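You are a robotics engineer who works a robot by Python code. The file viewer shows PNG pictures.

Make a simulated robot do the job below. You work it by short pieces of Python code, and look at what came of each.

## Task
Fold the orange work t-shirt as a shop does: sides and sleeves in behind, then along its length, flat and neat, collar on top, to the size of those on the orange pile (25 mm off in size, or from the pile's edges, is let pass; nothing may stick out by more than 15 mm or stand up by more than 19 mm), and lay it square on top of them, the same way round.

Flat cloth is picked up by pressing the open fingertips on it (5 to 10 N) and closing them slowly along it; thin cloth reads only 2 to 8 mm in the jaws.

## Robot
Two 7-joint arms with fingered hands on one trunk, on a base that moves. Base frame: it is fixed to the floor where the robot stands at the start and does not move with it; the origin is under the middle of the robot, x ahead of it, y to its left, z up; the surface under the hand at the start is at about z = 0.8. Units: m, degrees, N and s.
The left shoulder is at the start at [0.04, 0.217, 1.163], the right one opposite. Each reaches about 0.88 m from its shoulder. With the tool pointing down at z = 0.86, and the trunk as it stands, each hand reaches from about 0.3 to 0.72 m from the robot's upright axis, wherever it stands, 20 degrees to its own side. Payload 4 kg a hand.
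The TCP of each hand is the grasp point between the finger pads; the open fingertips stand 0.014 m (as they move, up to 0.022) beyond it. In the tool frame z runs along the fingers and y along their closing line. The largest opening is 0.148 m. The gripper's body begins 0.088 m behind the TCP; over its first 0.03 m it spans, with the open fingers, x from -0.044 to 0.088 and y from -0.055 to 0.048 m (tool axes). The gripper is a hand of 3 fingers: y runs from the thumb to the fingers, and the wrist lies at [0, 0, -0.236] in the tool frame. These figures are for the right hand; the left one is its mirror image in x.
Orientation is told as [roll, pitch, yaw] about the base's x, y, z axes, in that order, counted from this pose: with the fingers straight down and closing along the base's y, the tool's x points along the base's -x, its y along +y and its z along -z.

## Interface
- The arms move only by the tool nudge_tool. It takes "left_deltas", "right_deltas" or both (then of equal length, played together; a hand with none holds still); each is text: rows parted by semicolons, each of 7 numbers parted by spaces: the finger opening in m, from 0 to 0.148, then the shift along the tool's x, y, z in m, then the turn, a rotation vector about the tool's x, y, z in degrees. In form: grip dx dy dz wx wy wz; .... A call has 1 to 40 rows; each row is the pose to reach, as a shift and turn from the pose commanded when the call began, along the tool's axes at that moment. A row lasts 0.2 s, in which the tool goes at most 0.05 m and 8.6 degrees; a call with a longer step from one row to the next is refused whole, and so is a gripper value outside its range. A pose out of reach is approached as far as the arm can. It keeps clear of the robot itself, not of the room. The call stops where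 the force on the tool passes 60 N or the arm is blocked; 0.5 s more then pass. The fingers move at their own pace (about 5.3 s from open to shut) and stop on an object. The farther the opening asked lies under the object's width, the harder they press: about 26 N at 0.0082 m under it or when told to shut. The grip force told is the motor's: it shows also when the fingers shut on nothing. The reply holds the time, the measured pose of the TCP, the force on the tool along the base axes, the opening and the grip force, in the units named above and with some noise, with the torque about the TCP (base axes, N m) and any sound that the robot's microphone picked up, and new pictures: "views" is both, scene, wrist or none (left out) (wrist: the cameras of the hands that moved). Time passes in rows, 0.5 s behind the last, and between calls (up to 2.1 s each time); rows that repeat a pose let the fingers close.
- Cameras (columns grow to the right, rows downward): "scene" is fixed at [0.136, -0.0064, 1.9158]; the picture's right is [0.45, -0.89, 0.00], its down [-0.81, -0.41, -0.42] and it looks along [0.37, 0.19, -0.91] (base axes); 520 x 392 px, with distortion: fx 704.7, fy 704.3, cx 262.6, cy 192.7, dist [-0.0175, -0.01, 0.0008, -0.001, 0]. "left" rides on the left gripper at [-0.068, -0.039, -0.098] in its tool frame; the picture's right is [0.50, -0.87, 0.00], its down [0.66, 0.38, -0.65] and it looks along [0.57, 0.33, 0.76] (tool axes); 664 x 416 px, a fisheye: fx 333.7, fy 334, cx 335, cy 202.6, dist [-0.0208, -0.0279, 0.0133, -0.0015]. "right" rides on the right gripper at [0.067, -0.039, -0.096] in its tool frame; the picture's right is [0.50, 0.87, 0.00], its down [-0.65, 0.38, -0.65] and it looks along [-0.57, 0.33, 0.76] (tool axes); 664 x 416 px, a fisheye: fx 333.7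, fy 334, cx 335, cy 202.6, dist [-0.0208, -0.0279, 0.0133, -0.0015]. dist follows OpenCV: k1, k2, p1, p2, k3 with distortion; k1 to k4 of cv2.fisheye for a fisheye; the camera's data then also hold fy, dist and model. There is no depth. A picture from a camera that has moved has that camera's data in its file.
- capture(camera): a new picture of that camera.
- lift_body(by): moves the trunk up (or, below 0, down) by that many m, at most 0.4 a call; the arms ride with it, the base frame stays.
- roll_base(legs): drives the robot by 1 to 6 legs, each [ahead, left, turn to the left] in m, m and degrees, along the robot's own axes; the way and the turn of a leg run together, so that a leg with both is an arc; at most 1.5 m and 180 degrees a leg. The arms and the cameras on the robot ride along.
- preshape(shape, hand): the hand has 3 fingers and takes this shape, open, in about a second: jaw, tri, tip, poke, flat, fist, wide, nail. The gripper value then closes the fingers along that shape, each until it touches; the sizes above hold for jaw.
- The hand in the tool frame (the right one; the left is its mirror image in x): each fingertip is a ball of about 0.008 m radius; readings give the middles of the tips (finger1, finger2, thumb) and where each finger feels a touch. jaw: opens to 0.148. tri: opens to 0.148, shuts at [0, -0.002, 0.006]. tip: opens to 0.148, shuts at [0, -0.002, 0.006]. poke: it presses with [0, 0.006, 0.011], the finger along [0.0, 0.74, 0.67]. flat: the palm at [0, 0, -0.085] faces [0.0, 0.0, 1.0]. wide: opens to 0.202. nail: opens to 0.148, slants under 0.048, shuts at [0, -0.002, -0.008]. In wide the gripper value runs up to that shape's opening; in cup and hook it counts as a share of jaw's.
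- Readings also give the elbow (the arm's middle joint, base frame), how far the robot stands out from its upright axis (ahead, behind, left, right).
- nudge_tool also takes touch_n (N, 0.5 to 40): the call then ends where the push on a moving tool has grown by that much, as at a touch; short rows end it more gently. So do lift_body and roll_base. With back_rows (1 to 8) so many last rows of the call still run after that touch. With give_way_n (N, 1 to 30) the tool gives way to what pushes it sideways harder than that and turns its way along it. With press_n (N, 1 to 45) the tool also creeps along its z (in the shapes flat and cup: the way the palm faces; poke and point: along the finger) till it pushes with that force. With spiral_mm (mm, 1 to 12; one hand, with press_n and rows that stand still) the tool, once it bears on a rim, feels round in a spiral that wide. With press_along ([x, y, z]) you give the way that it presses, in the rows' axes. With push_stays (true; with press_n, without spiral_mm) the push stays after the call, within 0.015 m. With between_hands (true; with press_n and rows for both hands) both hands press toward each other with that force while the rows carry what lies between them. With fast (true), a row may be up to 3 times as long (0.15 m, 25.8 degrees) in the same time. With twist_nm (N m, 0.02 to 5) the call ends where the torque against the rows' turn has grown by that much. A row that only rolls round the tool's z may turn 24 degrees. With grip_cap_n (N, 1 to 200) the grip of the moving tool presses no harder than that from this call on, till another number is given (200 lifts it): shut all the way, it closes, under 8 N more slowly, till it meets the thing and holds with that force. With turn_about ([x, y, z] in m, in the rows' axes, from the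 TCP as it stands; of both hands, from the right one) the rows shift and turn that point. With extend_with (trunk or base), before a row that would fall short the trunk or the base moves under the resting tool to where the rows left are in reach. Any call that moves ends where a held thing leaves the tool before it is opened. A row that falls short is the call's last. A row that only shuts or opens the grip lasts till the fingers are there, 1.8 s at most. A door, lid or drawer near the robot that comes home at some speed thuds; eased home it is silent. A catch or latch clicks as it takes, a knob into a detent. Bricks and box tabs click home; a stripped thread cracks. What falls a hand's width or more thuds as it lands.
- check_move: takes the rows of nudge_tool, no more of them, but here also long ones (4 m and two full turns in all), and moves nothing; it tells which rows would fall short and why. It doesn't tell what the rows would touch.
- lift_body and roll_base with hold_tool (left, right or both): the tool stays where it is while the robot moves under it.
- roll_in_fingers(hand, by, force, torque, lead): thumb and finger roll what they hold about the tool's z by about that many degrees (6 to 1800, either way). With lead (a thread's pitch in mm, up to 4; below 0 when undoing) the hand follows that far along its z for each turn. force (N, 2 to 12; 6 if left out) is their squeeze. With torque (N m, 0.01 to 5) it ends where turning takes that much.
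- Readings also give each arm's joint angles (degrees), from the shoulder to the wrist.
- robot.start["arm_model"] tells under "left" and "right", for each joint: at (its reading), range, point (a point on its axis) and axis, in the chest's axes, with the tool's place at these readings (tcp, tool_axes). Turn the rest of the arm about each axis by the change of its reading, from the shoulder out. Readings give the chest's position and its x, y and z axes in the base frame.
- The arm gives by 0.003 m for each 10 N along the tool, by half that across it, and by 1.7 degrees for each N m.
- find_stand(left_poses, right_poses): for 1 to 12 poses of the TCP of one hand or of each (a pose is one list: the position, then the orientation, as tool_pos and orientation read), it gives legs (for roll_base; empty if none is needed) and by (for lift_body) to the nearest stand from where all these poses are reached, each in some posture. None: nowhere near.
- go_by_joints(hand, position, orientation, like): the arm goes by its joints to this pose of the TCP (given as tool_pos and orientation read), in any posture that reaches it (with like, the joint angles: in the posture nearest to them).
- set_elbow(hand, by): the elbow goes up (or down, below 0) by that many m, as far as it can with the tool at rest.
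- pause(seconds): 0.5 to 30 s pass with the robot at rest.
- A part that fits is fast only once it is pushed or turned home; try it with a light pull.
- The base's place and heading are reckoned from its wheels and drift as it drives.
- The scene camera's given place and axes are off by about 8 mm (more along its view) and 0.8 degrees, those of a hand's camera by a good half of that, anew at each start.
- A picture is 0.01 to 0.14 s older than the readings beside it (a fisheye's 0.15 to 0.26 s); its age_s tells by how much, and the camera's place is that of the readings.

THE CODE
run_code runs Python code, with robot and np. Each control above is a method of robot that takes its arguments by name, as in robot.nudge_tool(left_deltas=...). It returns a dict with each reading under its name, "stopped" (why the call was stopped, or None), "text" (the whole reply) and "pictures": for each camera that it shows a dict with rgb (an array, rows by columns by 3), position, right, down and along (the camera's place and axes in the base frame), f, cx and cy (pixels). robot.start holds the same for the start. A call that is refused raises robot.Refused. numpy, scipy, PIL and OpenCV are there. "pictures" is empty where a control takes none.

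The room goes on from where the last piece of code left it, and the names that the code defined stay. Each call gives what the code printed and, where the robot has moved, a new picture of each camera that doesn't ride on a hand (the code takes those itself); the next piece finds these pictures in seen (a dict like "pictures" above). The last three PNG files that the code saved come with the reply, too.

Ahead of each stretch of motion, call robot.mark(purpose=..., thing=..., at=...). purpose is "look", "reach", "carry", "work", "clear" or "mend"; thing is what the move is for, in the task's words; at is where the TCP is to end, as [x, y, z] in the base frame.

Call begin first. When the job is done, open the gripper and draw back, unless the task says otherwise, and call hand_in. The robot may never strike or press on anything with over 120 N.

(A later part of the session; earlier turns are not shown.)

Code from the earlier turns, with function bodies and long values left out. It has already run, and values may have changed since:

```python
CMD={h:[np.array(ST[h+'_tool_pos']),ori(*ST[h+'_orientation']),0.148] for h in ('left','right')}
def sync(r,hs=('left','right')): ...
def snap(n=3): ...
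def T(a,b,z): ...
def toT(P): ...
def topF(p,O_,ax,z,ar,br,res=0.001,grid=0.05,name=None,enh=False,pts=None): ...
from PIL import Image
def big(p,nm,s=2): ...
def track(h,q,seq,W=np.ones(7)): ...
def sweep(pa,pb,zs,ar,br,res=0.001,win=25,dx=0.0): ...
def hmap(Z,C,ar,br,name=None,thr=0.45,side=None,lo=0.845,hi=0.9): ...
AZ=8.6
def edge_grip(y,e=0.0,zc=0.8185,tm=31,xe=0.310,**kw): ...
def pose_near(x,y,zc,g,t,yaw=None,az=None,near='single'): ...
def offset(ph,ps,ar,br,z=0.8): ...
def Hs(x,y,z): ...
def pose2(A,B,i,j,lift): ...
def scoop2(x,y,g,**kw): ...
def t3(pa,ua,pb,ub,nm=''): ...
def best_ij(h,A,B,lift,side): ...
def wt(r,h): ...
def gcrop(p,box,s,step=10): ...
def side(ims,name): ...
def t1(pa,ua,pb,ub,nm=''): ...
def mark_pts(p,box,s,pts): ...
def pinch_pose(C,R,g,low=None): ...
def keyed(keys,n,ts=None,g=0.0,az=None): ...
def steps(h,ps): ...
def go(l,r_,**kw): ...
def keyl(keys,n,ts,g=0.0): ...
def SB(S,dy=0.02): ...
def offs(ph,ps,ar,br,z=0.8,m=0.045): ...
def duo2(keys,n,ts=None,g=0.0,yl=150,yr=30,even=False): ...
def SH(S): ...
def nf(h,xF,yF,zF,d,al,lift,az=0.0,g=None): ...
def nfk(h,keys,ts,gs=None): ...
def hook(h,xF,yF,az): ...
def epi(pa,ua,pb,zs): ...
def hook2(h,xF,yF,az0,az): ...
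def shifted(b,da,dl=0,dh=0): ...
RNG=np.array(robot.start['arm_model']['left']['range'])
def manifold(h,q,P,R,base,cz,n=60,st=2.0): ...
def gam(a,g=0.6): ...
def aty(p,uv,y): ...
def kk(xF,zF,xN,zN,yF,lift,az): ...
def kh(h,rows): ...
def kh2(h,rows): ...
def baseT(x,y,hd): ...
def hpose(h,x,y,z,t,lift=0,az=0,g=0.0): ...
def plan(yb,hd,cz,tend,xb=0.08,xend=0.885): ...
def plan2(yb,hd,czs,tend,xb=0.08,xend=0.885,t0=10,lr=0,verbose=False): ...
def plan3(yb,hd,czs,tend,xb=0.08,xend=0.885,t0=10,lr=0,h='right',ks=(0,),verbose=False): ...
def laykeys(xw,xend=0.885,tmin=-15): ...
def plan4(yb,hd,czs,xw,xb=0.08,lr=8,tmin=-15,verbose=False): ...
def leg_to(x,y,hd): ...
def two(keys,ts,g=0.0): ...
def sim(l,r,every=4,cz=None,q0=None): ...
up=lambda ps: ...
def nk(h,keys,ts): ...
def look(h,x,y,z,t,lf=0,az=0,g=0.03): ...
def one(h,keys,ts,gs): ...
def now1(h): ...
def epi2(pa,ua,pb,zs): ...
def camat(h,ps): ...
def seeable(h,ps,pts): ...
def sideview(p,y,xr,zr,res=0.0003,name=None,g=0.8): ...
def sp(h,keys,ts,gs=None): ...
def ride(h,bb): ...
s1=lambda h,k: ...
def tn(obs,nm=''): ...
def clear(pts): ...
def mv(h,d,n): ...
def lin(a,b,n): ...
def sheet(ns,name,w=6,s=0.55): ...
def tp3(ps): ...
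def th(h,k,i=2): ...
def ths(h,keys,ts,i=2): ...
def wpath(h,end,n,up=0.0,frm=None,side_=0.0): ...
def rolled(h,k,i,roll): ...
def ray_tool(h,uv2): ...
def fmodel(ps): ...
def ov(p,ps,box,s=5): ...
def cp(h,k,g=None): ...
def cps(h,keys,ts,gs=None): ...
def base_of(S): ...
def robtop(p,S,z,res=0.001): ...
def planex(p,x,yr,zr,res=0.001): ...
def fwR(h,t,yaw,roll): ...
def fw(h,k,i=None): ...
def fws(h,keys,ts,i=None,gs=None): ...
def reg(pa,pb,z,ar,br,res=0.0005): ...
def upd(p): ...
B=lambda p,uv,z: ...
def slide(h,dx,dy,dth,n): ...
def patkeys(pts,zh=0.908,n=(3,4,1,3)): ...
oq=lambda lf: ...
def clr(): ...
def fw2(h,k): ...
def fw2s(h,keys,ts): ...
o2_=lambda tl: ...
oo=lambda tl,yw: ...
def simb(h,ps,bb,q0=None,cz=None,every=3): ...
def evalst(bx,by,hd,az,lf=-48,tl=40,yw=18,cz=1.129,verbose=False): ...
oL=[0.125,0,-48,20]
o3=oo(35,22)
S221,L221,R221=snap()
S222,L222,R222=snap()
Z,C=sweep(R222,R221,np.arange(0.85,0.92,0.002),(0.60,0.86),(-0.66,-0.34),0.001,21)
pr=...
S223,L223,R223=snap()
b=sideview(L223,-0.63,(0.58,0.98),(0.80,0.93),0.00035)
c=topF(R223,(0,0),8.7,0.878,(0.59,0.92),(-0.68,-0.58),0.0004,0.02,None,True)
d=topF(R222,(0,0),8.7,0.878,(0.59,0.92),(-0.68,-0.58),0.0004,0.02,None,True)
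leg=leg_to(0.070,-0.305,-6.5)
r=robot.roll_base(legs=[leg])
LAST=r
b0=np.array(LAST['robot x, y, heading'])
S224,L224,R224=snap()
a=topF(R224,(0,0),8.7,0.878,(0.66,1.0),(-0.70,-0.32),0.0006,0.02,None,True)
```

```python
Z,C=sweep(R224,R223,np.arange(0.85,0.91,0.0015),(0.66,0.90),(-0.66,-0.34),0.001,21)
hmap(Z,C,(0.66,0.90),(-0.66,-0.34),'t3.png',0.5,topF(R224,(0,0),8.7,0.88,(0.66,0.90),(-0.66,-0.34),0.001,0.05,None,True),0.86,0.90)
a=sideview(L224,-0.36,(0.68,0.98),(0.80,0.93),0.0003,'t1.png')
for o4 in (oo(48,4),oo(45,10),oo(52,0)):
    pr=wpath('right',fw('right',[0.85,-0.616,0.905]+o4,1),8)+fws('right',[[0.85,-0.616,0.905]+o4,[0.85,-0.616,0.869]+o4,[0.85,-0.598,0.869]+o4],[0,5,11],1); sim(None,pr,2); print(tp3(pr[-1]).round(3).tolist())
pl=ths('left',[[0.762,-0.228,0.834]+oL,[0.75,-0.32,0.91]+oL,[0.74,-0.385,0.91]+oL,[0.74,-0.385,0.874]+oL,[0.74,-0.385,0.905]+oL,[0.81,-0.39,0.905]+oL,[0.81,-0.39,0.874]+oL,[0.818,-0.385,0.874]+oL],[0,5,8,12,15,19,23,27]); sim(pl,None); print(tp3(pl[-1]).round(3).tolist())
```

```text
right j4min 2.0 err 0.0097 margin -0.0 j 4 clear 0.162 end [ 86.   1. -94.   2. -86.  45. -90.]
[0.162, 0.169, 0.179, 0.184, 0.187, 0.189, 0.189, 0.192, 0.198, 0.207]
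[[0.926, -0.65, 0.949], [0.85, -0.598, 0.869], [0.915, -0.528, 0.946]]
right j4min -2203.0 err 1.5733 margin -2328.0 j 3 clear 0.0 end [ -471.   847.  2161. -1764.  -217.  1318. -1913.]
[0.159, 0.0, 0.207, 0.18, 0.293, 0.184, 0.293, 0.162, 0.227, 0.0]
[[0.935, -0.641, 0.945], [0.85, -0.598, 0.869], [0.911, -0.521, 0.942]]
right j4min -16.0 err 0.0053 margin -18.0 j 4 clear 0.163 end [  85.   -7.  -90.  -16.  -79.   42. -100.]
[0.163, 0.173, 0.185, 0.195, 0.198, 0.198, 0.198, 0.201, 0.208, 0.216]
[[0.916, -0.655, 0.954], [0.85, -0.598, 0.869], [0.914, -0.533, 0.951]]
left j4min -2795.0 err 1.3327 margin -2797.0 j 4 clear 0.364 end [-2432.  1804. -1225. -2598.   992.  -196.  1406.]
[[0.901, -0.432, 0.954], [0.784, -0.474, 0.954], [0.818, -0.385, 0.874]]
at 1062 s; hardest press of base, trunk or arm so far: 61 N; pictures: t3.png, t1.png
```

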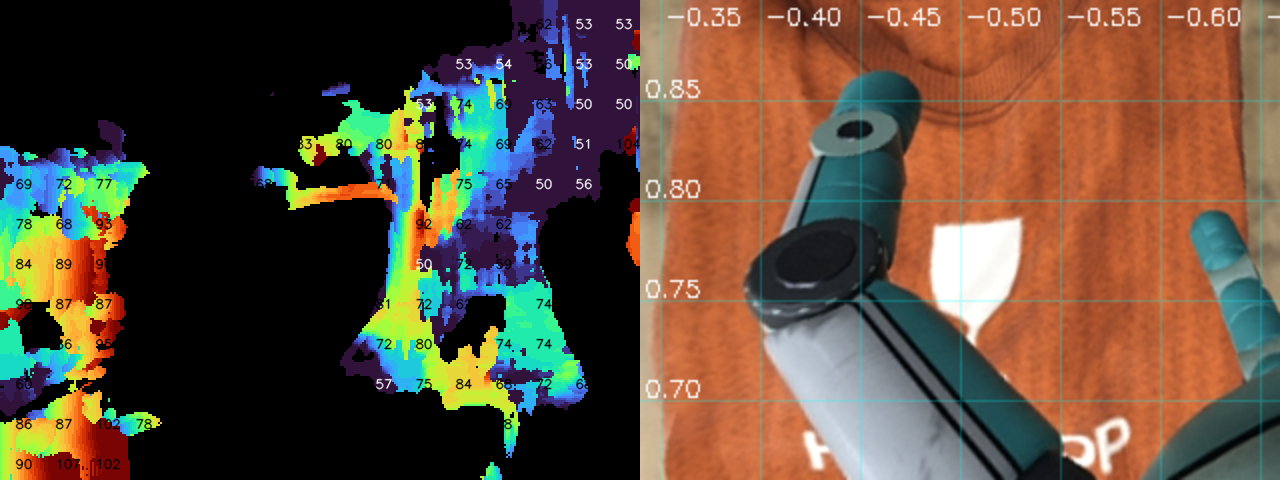

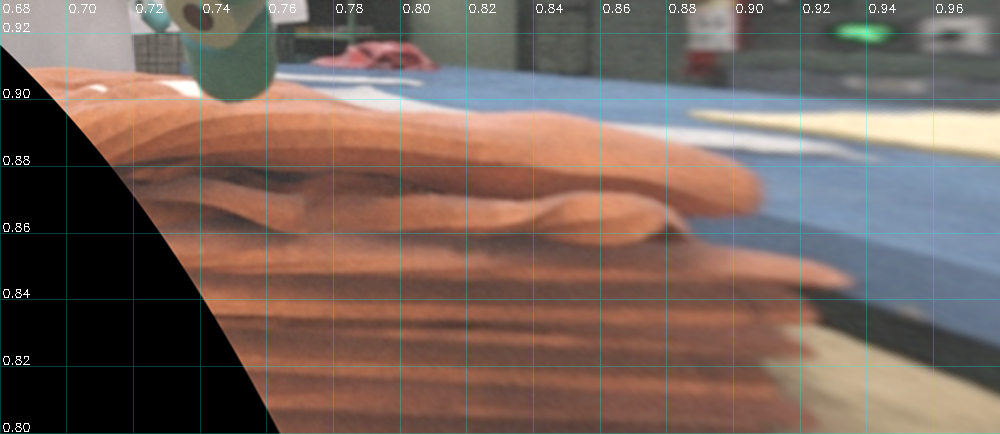

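```python
b0=np.array(LAST['robot x, y, heading']); cz=LAST['chest position'][2]
def ev(h,ps):
    tr=track(h,LAST[h+'_joint angles'],[(P,R,b0,cz) for P,R,g in ps]); Q=np.array([t[0] for t in tr]); mg=np.minimum(Q-RNG[:,0],RNG[:,1]-Q).min(0)
    return dict(err=round(max(t[2] for t in tr),4),mg=round(mg.min()),j=int(mg.argmin()+1),j4=round(Q[:,3].min()),cl=round(float(min(clear(t[1]) for t in tr)),3))
for tl,yw in ((54,-6),(57,-4),(57,-10),(60,-4),(56,4)):
    o4=oo(tl,yw); pr=wpath('right',fw('right',[0.845,-0.616,0.905]+o4,1),10)+fws('right',[[0.845,-0.616,0.905]+o4,[0.845,-0.616,0.869]+o4,[0.845,-0.598,0.869]+o4],[0,5,11],1); print(tl,yw,ev('right',pr))
for lf,az in ((-48,35),(-48,45),(-40,35),(-35,45),(-30,35),(-55,45)):
  for x in (0.79,0.82):
    o5=[0.125,0,lf,az]; pl=wpath('left',th('left',[0.74,-0.38,0.91]+o5),10,up=0.02)+ths('left',[[0.74,-0.38,0.91]+o5,[x,-0.38,0.905]+o5,[x,-0.38,0.874]+o5],[0,5,9]); print(lf,az,x,ev('left',pl))
```

```text
54 -6 {'err': np.float64(0.0), 'mg': 12, 'j': 4, 'j4': 14, 'cl': 0.151}
57 -4 {'err': np.float64(0.0), 'mg': 15, 'j': 4, 'j4': 17, 'cl': 0.14}
57 -10 {'err': np.float64(0.0), 'mg': 15, 'j': 4, 'j4': 17, 'cl': 0.149}
60 -4 {'err': np.float64(0.0), 'mg': 17, 'j': 4, 'j4': 19, 'cl': 0.128}
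56 4 {'err': np.float64(0.0), 'mg': 13, 'j': 4, 'j4': 15, 'cl': 0.131}
-48 35 0.79 {'err': np.float64(0.0), 'mg': 2, 'j': 7, 'j4': 49, 'cl': 0.54}
-48 35 0.82 {'err': np.float64(0.0), 'mg': 2, 'j': 7, 'j4': 27, 'cl': 0.54}
-48 45 0.79 {'err': np.float64(0.0), 'mg': -16, 'j': 7, 'j4': 55, 'cl': 0.525}
-48 45 0.82 {'err': np.float64(0.0), 'mg': -16, 'j': 7, 'j4': 39, 'cl': 0.525}
-40 35 0.79 {'err': np.float64(0.0), 'mg': 10, 'j': 7, 'j4': 32, 'cl': 0.514}
-40 35 0.82 {'err': np.float64(0.8321), 'mg': -3, 'j': 4, 'j4': -1, 'cl': 0.514}
-35 45 0.79 {'err': np.float64(0.0), 'mg': 0, 'j': 7, 'j4': 18, 'cl': 0.488}
-35 45 0.82 {'err': np.float64(1.2384), 'mg': -1454, 'j': 7, 'j4': -1427, 'cl': 0.397}
-30 35 0.79 {'err': np.float64(1.4664), 'mg': -10876, 'j': 1, 'j4': -32, 'cl': 0.165}
-30 35 0.82 {'err': np.float64(1.3043), 'mg': -5957, 'j': 1, 'j4': -5578, 'cl': 0.239}
-55 45 0.79 {'err': np.float64(0.0), 'mg': -23, 'j': 7, 'j4': 64, 'cl': 0.543}
-55 45 0.82 {'err': np.float64(0.0), 'mg': -23, 'j': 7, 'j4': 52, 'cl': 0.543}
at 1062 s; hardest press of base, trunk or arm so far: 61 N; pictures: none, as the robot has not moved
```

```python
o4=oo(57,-6); o5=[0.125,0,-48,31]
k0=list(tp3(CMD['left'])[2])+[0.125,0,-48,22.4]
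pl=ths('left',[k0,[0.75,-0.31,0.905]+oL,[0.742,-0.372,0.910]+oL,[0.74,-0.377,0.873]+oL,[0.74,-0.377,0.873]+oL,[0.742,-0.377,0.906]+oL,[0.808,-0.375,0.906]+o5,[0.810,-0.378,0.872]+o5,[0.810,-0.378,0.872]+o5,[0.816,-0.376,0.872]+o5],[0,5,8,12,13,16,21,25,26,33])
w=wpath('right',fw('right',[0.84,-0.620,0.915]+o4,1),20)
pr=w+fws('right',[[0.84,-0.620,0.915]+o4,[0.845,-0.617,0.869]+o4,[0.845,-0.617,0.869]+o4,[0.845,-0.600,0.869]+o4],[0,5,6,13],1)
print(len(pl),len(pr),ev('left',pl),ev('right',pr),steps('left',pl),steps('right',pr),min(np.linalg.norm(a-b) for l_,r_ in zip(pl,pr) for a in tp3(l_) for b in tp3(r_)))
robot.mark(purpose='work',thing='orange t-shirt (pat the left edge, draw the right shoulder in)',at=[round(float(v),3) for v in pr[-1][0]])
r=go(pl,pr); print(clr())
S225,L225,R225=snap(); big(R225,'r',2); big(L225,'l',2)
print(toT(np.array(R225['position'])).round(3),toT(np.array(L225['position'])).round(3))
a=topF(R225,(0,0),8.7,0.872,(0.72,1.0),(-0.70,-0.32),0.0006,0.02,None,True); b=topF(R224,(0,0),8.7,0.872,(0.72,1.0),(-0.70,-0.32),0.0006,0.02,None,True); side([a,b],'t1.png')
```

```text
33 33 {'err': np.float64(0.0), 'mg': 23, 'j': 4, 'j4': 25, 'cl': 0.547} {'err': np.float64(0.0008), 'mg': -34, 'j': 4, 'j4': -32, 'cl': 0.16} (np.float64(0.0257), np.float64(3.26)) (np.float64(0.0157), np.float64(2.23)) 0.12505967046154953
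t 1069.6 stopped None
left [0.8917, -0.2843, 0.9304] [47.6, -0.1, -140.4] F [-3.0, 0.7, 2.9] gap 0.128 gf 0.0 q [83.0, 3.2, -73.6, 29.8, -97.1, 58.7, 127.9]
   tips [[-0.0616, 0.0361, 0.007], [0.062, 0.0359, 0.0065], [-0.0003, -0.0717, 0.0059]] elbow [0.509, -0.066, 1.094]
right [0.9569, -0.4643, 0.9349] [-35.6, 48.1, 138.5] F [-1.7, -6.0, 7.4] gap 0.1243 gf 0.0 q [90.5, 21.9, -106.6, 55.4, -141.5, 40.7, -9.3]
   tips [[0.0607, 0.0352, 0.0059], [-0.0598, 0.0357, 0.0063], [-0.0001, -0.0702, 0.0059]] elbow [0.513, -0.601, 1.125]
base [0.1118, -0.2899, 1.9] chest [0.1175, -0.2893, 1.1294]
   left joints allow a turn about the tool's z of [300.0, -40.0]
   right joints allow a turn about the tool's z of [210.0, -190.0]
   hardest press of base, trunk or arm so far 61 N
   stops so far 1
0.139
[ 0.838 -0.596  1.053] [ 0.73  -0.365  0.967]
at 1070 s; hardest press of base, trunk or arm so far: 61 N; pictures: scene, r.png, l.png, t1.png
```

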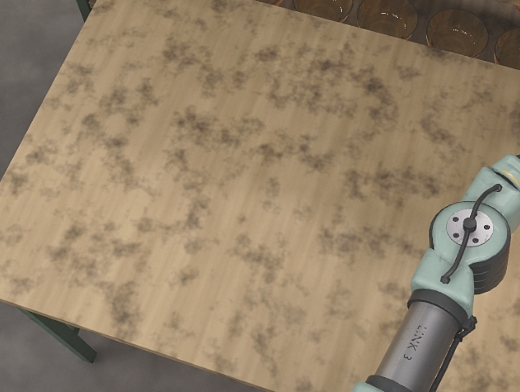

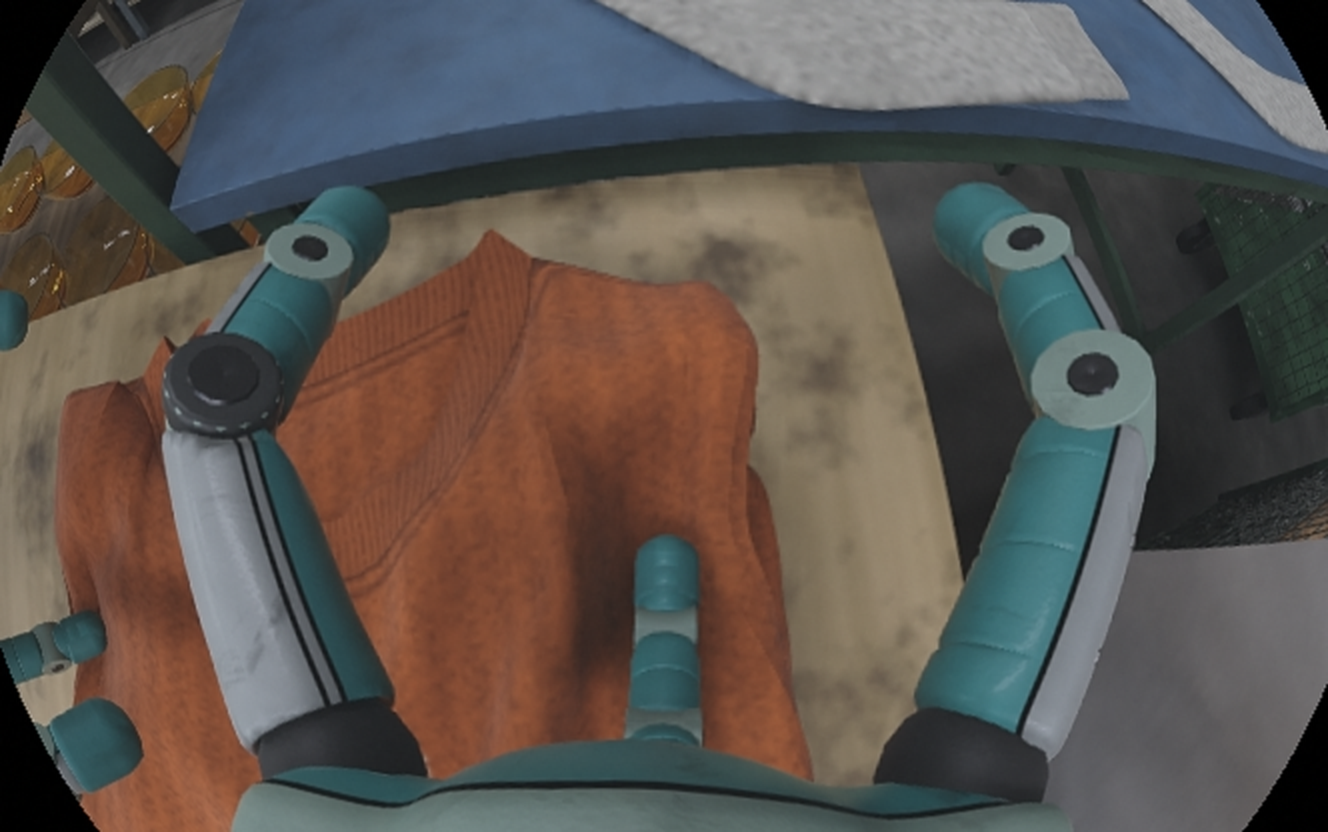

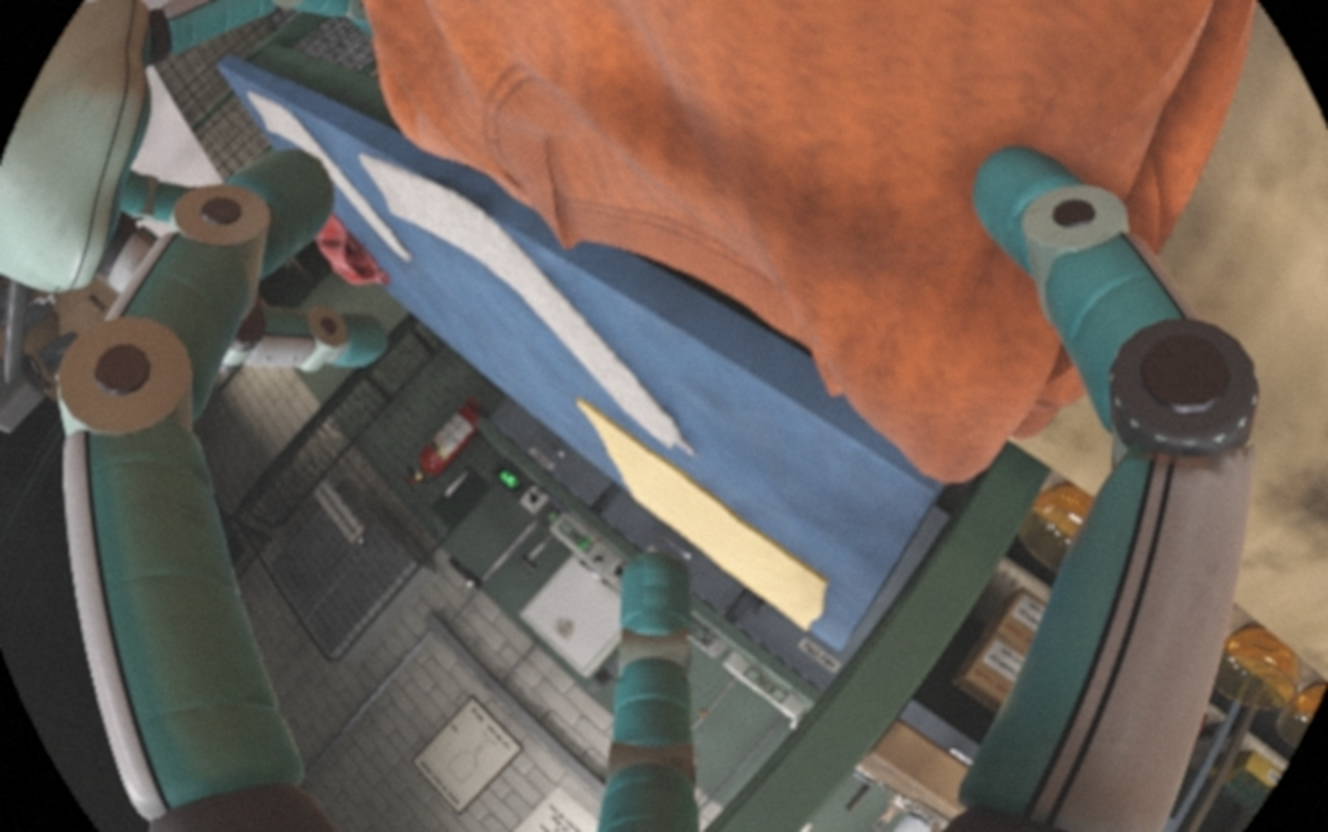

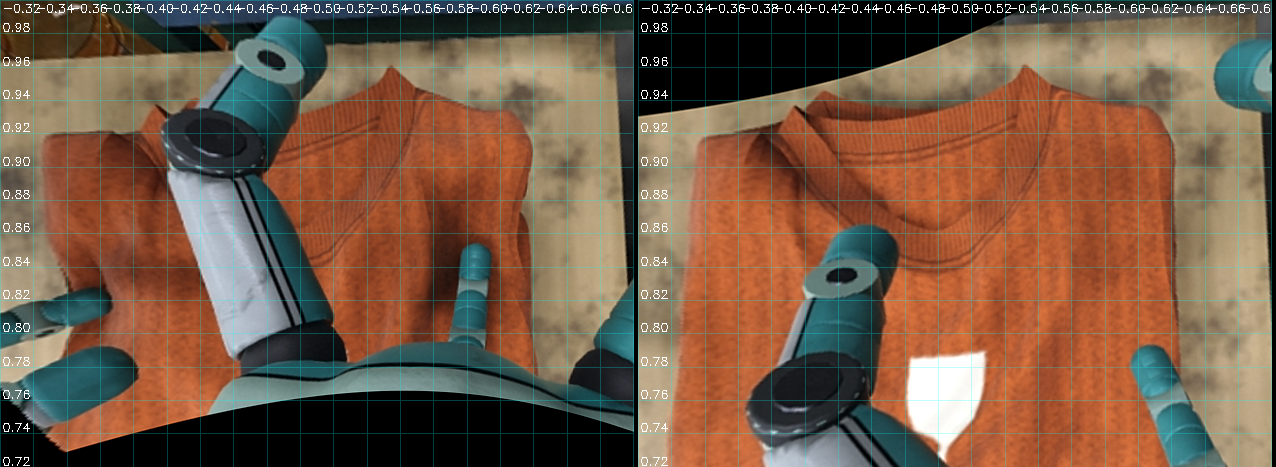

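```python
tl_=tp3(CMD['left'])[2]; tr_=tp3(CMD['right'])[1]; print(tl_,tr_)
pl=ths('left',[list(tl_)+o5,[0.812,-0.375,0.902]+o5,[0.76,-0.31,0.905]+oL,[0.70,-0.225,0.832]+[0.125,0,-48,12]],[0,3,8,15])
pr=fws('right',[list(tr_)+o4,[0.843,-0.601,0.905]+o4,[0.82,-0.615,0.95]+oo(52,0)],[0,5,15],1)
print(ev('left',pl),ev('right',pr))
robot.mark(purpose='clear',thing='orange t-shirt',at=[round(float(v),3) for v in pr[-1][0]])
r=go(pl,pr); print(clr())
S226,L226,R226=snap(); big(R226,'r',2)
print(toT(np.array(R226['position'])).round(3),toT(np.array(L226['position'])).round(3))
a=topF(R226,(0,0),8.7,0.875,(0.66,1.0),(-0.70,-0.32),0.0006,0.02,None,True); Image.fromarray(a).save('t1.png')
a=sideview(L226,-0.36,(0.58,0.98),(0.80,0.93),0.00035)
b=sideview(L226,-0.60,(0.58,0.98),(0.80,0.93),0.00035)
Image.fromarray(np.vstack([a,b])).save('t2.png')
```

```text
[ 0.816 -0.376  0.872] [ 0.84225599 -0.60300648  0.87239077]
{'err': np.float64(0.0), 'mg': 25, 'j': 4, 'j4': 27, 'cl': 0.549} {'err': np.float64(0.0), 'mg': 26, 'j': 5, 'j4': 52, 'cl': 0.123}
t 1073.3 stopped None
left [0.7407, -0.1575, 0.8897] [48.1, 0.0, -159.4] F [-1.3, 0.6, -0.2] gap 0.1288 gf 0.1 q [72.1, 38.2, -72.7, 78.2, -91.4, 63.4, 119.3]
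   tips [[-0.0616, 0.0361, 0.007], [0.062, 0.0359, 0.0065], [-0.0002, -0.0727, 0.006]] elbow [0.43, 0.143, 1.045]
right [0.9416, -0.4727, 1.0057] [-31.5, 43.7, 147.5] F [-2.0, -2.3, 0.6] gap 0.1254 gf 0.1 q [99.6, 26.0, -107.3, 58.2, -117.5, 43.9, -33.2]
   tips [[0.0607, 0.0352, 0.0059], [-0.0612, 0.0353, 0.0061], [-0.0001, -0.0702, 0.0059]] elbow [0.502, -0.625, 1.179]
base [0.1118, -0.2899, 1.9] chest [0.1186, -0.2878, 1.1296]
   left joints allow a turn about the tool's z of [290.0, -50.0]
   right joints allow a turn about the tool's z of [240.0, -140.0]
   hardest press of base, trunk or arm so far 61 N
   stops so far 1
0.115
[ 0.832 -0.608  1.127] [ 0.622 -0.184  0.925]
at 1073 s; hardest press of base, trunk or arm so far: 61 N; pictures: scene, r.png, t1.png, t2.png
```

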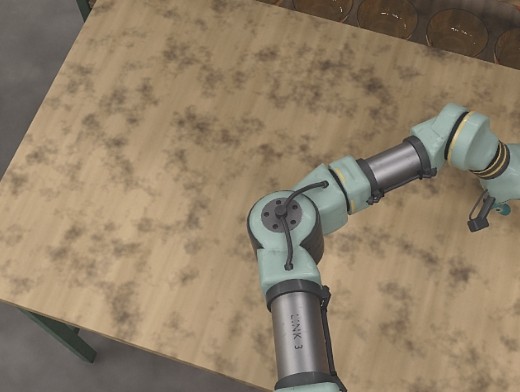

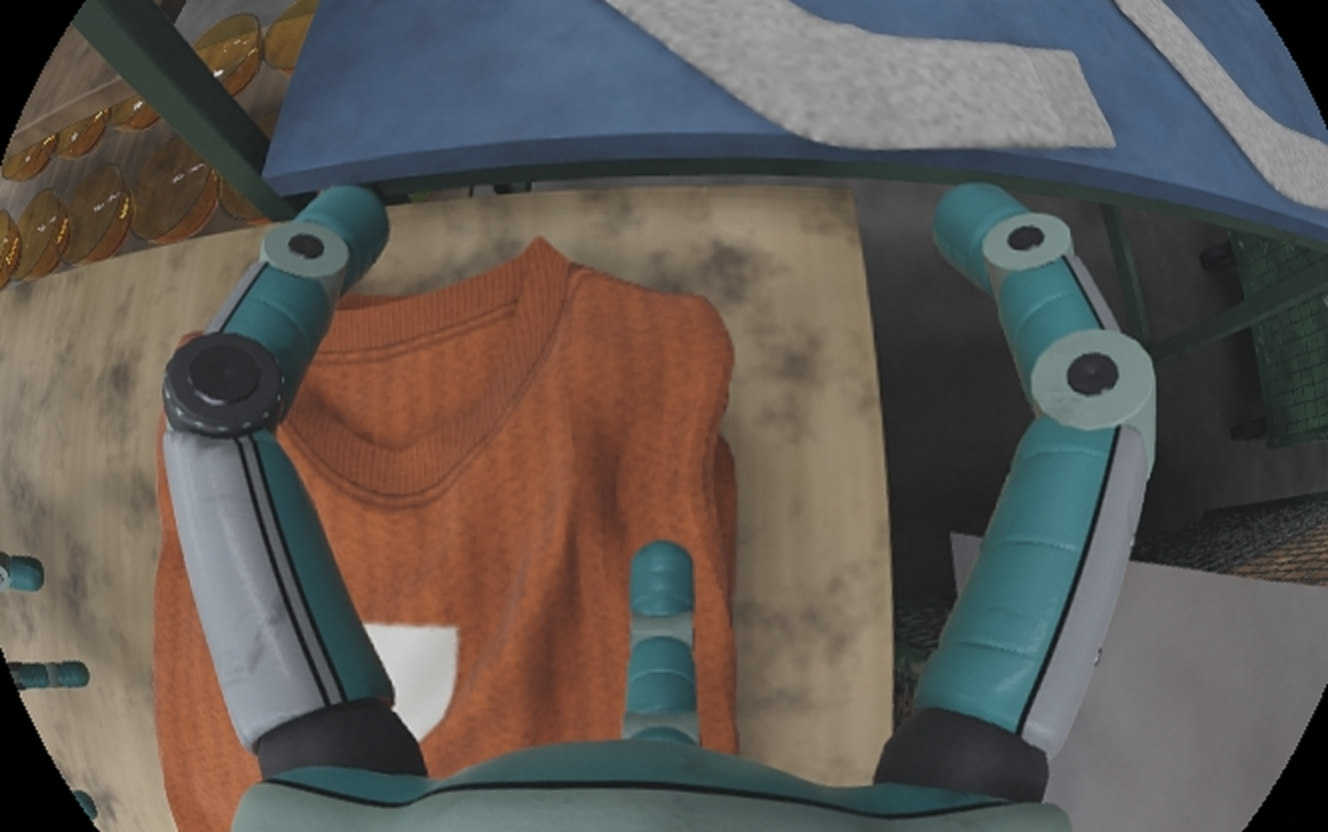

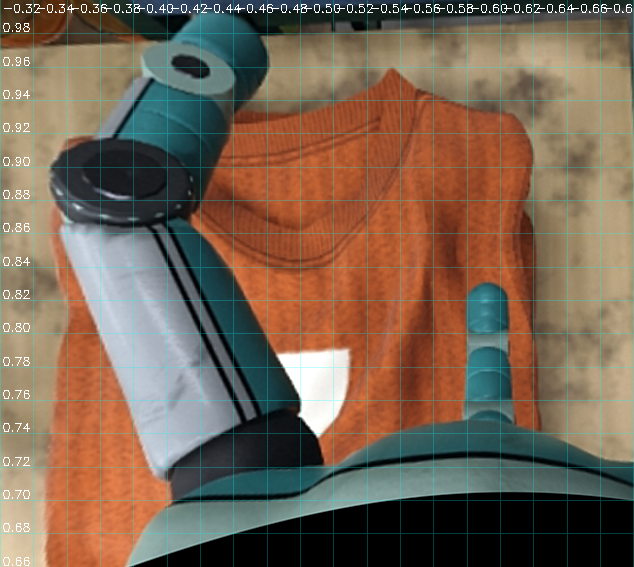

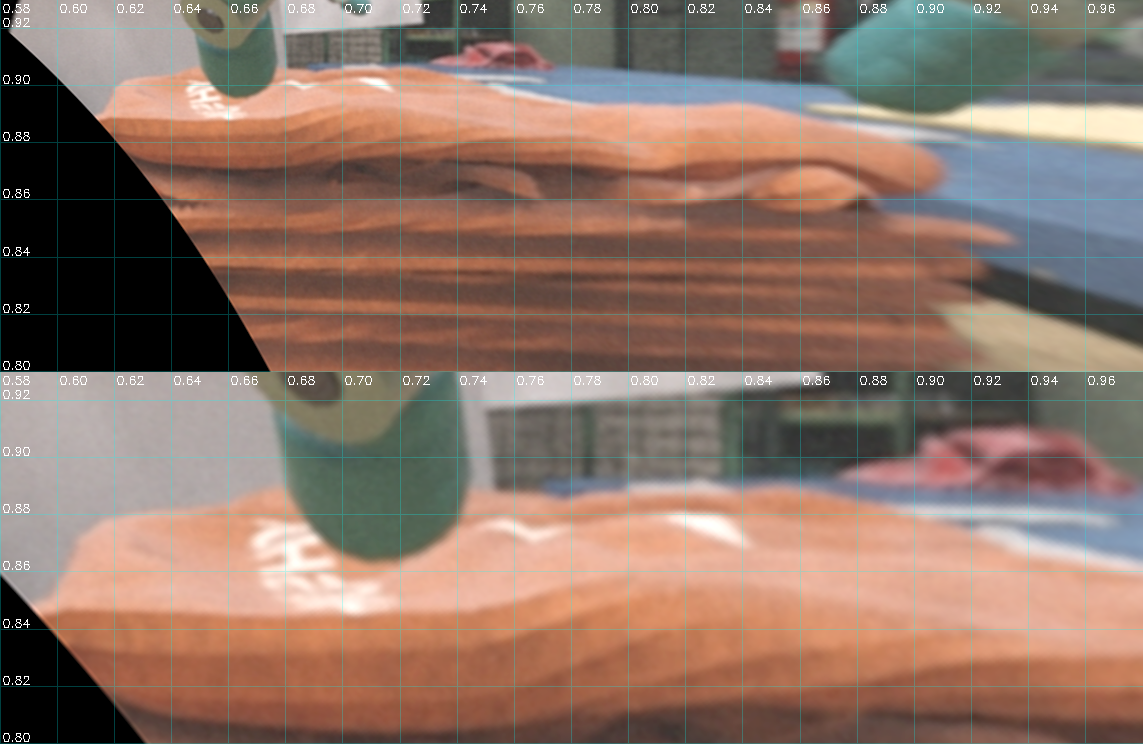

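```python
pr=wpath('right',fw('right',[0.765,-0.405,0.965]+oo(37,10),1),14)
pl=wpath('left',th('left',[0.62,-0.10,0.87,0.125,0,-48,2]),14)
print(ev('left',pl),ev('right',pr),steps('left',pl),steps('right',pr)); print(seeable('right',pr[-1],[(0.9,-0.35,0.87),(0.7,-0.355,0.87),(0.62,-0.36,0.87)]))
robot.mark(purpose='clear',thing='orange t-shirt',at=[round(float(v),3) for v in pr[-1][0]])
r=go(pl,pr); print(clr())
S227,L227,R227=snap(); big(R227,'r',2); big(L227,'l',2)
print(toT(np.array(R227['position'])).round(3),toT(np.array(L227['position'])).round(3))
a=topF(R227,(0,0),8.7,0.872,(0.60,1.0),(-0.68,-0.30),0.0005,0.02,None,True); Image.fromarray(a).save('t1.png')
```

```text
{'err': np.float64(0.0), 'mg': 54, 'j': 4, 'j4': 77, 'cl': 0.719} {'err': np.float64(0.0), 'mg': 27, 'j': 2, 'j4': 50, 'cl': 0.129} (np.float64(0.0139), np.float64(0.89)) (np.float64(0.0196), np.float64(1.6))
([[299.0, 84.0], [262.0, 308.0], [258.0, 379.0]], [0.823, -0.394, 1.148], 'lowest tip', np.float64(0.957))
t 1077.3 stopped None
left [0.6351, -0.0475, 0.9274] [48.0, -0.2, -169.5] F [-1.8, 0.5, -0.3] gap 0.1288 gf 0.0 q [71.6, 58.3, -69.9, 91.7, -82.1, 76.8, 100.7]
   tips [[-0.0616, 0.0361, 0.007], [0.062, 0.0359, 0.0065], [-0.0002, -0.0727, 0.006]] elbow [0.342, 0.233, 1.072]
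right [0.8664, -0.2661, 1.0114] [-19.2, 32.3, 165.4] F [-1.3, -1.8, 0.9] gap 0.1254 gf 0.0 q [104.3, 5.8, -107.4, 54.2, -107.7, 63.4, -43.0]
   tips [[0.0607, 0.0352, 0.0059], [-0.0612, 0.0353, 0.0061], [-0.0001, -0.0702, 0.0059]] elbow [0.517, -0.499, 1.212]
base [0.1118, -0.2899, 1.9] chest [0.1181, -0.2864, 1.1296]
   left joints allow a turn about the tool's z of [270.0, -70.0]
   right joints allow a turn about the tool's z of [240.0, -130.0]
   hardest press of base, trunk or arm so far 61 N
   stops so far 1
0.238
[ 0.82  -0.39   1.136] [ 0.55  -0.046  0.963]
at 1077 s; hardest press of base, trunk or arm so far: 61 N; pictures: scene, r.png, l.png, t1.png
```

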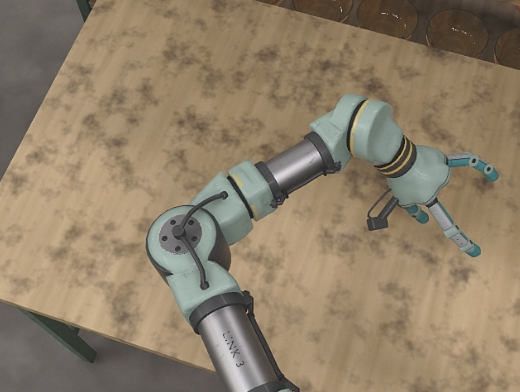

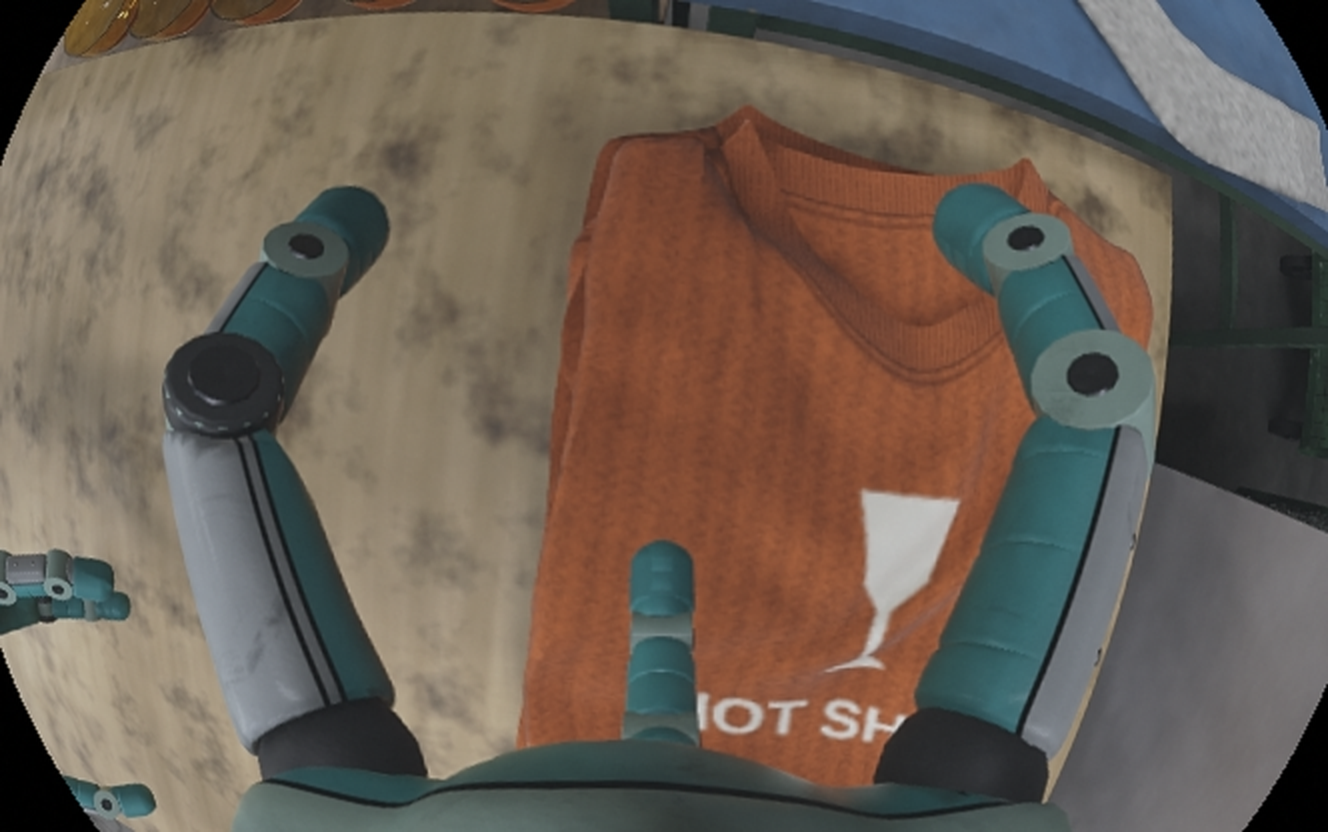

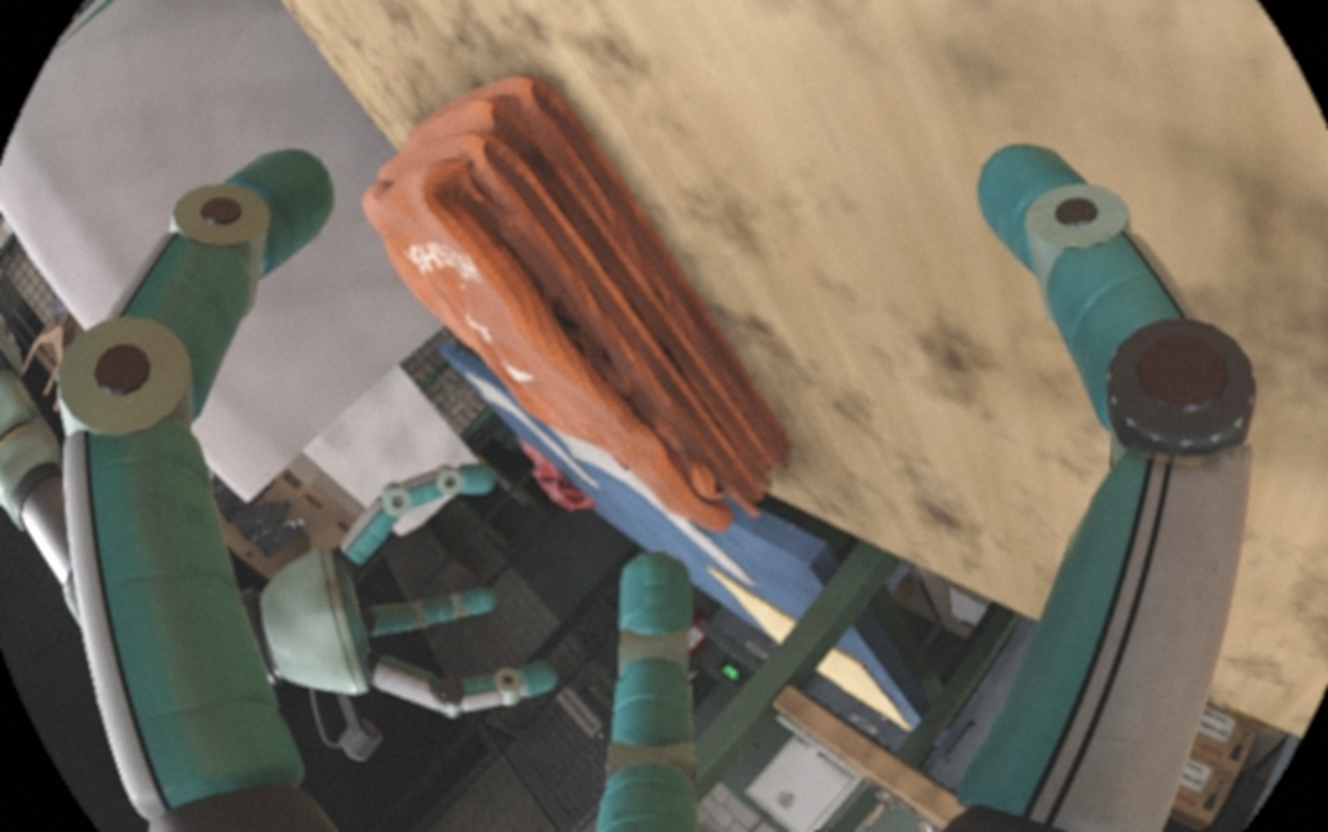

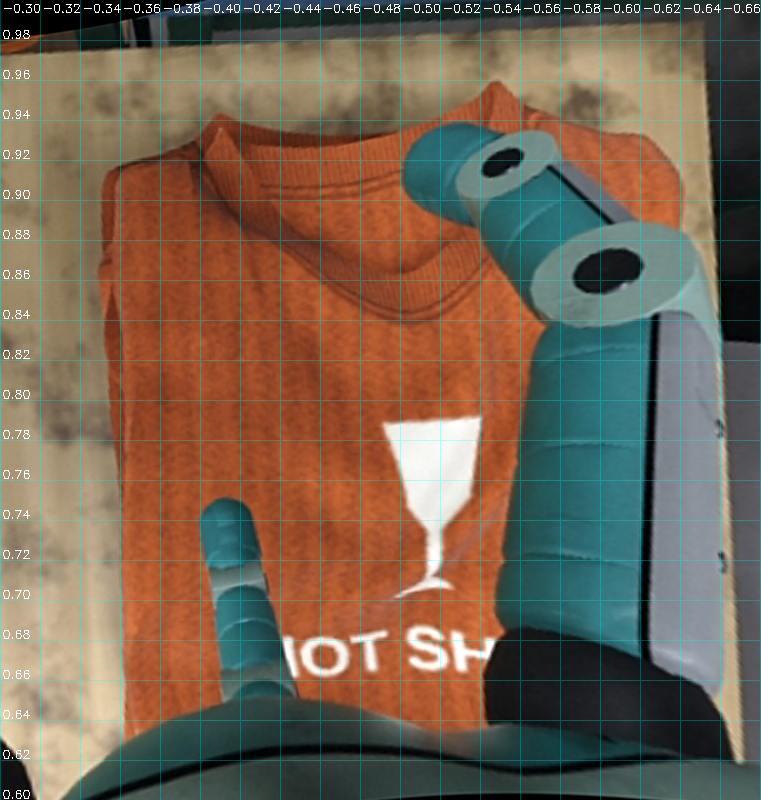

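```python
robot.mark(purpose='clear',thing='orange t-shirt',at=[round(float(v),3) for v in CMD['right'][0]+np.array([-0.10,0,0])])
r=robot.roll_base(legs=[[-0.10,0,0]]); LAST=r; sync(r,['left','right']); print(r['stopped'],clr())
S228,L228,R228=snap(5); big(R228,'r',2)
print(toT(np.array(R228['position'])).round(3),toT(np.array(L228['position'])).round(3))
a=topF(R228,(0,0),8.7,0.872,(0.56,0.96),(-0.68,-0.30),0.0005,0.02,None,True); Image.fromarray(a).save('t1.png')
Z,C=sweep(R228,R227,np.arange(0.85,0.91,0.001),(0.64,0.92),(-0.60,-0.34),0.001,21)
hmap(Z,C,(0.64,0.92),(-0.60,-0.34),'t3.png',0.5,topF(R227,(0,0),8.7,0.88,(0.64,0.92),(-0.60,-0.34),0.001,0.05,None,True),0.86,0.90)
```

```text
None 0.254
[ 0.723 -0.378  1.135] [ 0.453 -0.034  0.963]
at 1079 s; hardest press of base, trunk or arm so far: 61 N; pictures: scene, r.png, t1.png, t3.png
```

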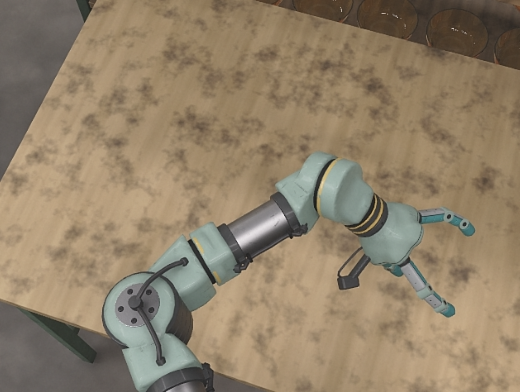

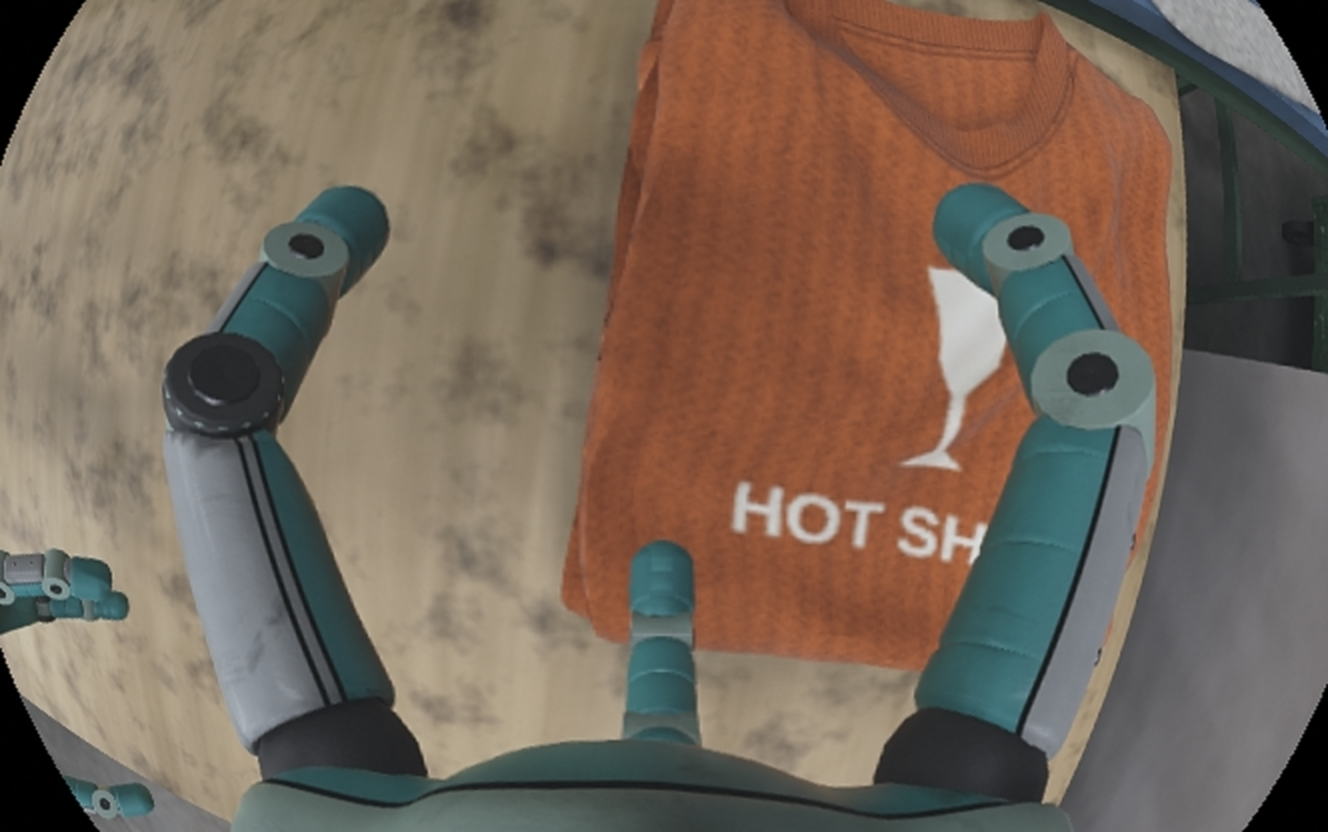

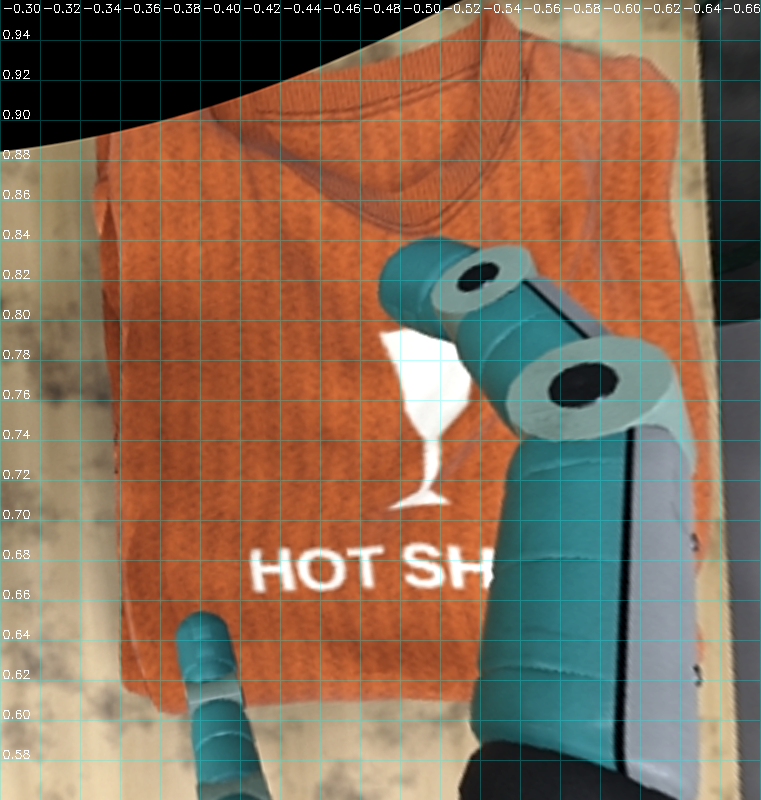

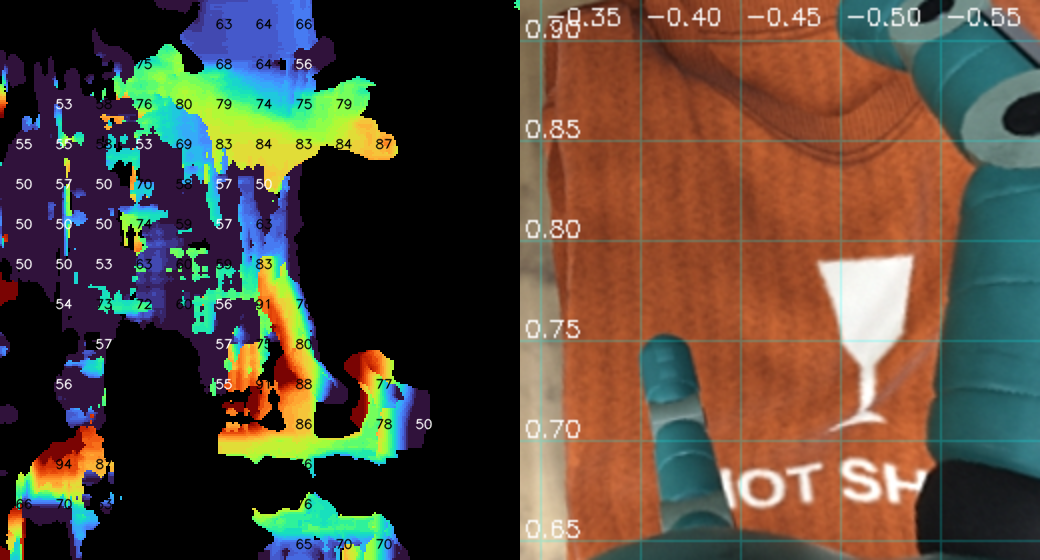

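```python
M=reg(R227,R228,0.8,(0.62,0.90),(-0.33,-0.12))
def shifted(p,d):
    q=dict(p); q['position']=np.array(p['position'])+T(d[0],d[1],0); return q
d=-(M@np.r_[0.8,-0.45,1]-np.array([0.8,-0.45])); print(d)
R228s=shifted(R228,d)
ar,br=(0.76,0.95),(-0.65,-0.44)
Z,C=sweep(R226,R228s,np.arange(0.85,0.91,0.001),ar,br,0.001,17)
a=hmap(Z,C,ar,br,None,0.4,topF(R226,(0,0),8.7,0.88,ar,br,0.001,0.05,None,True),0.86,0.90)
Z2,C2=sweep(R226,R227,np.arange(0.85,0.91,0.001),(0.70,0.95),(-0.60,-0.39),0.001,17)
b=hmap(Z2,C2,(0.70,0.95),(-0.60,-0.39),None,0.4,topF(R226,(0,0),8.7,0.88,(0.70,0.95),(-0.60,-0.39),0.001,0.05,None,True),0.86,0.90)
w=min(a.shape[1],b.shape[1]); Image.fromarray(np.vstack([a[:,:w],b[:,:w]])).save('t1.png')
ims=[sideview(p,-0.565,(0.58,0.98),(0.83,0.92),0.00035) for p in (L226,L227,L228)]
Image.fromarray(np.vstack(ims)).save('t2.png')
```

```text
n 86 rot 0.13 scale 0.9992 shifts [[0.0016, 0.0019], [0.0011, 0.0025], [0.0017, 0.0027]]
[-0.00130899 -0.00233124]
at 1079 s; hardest press of base, trunk or arm so far: 61 N; pictures: t1.png, t2.png
```

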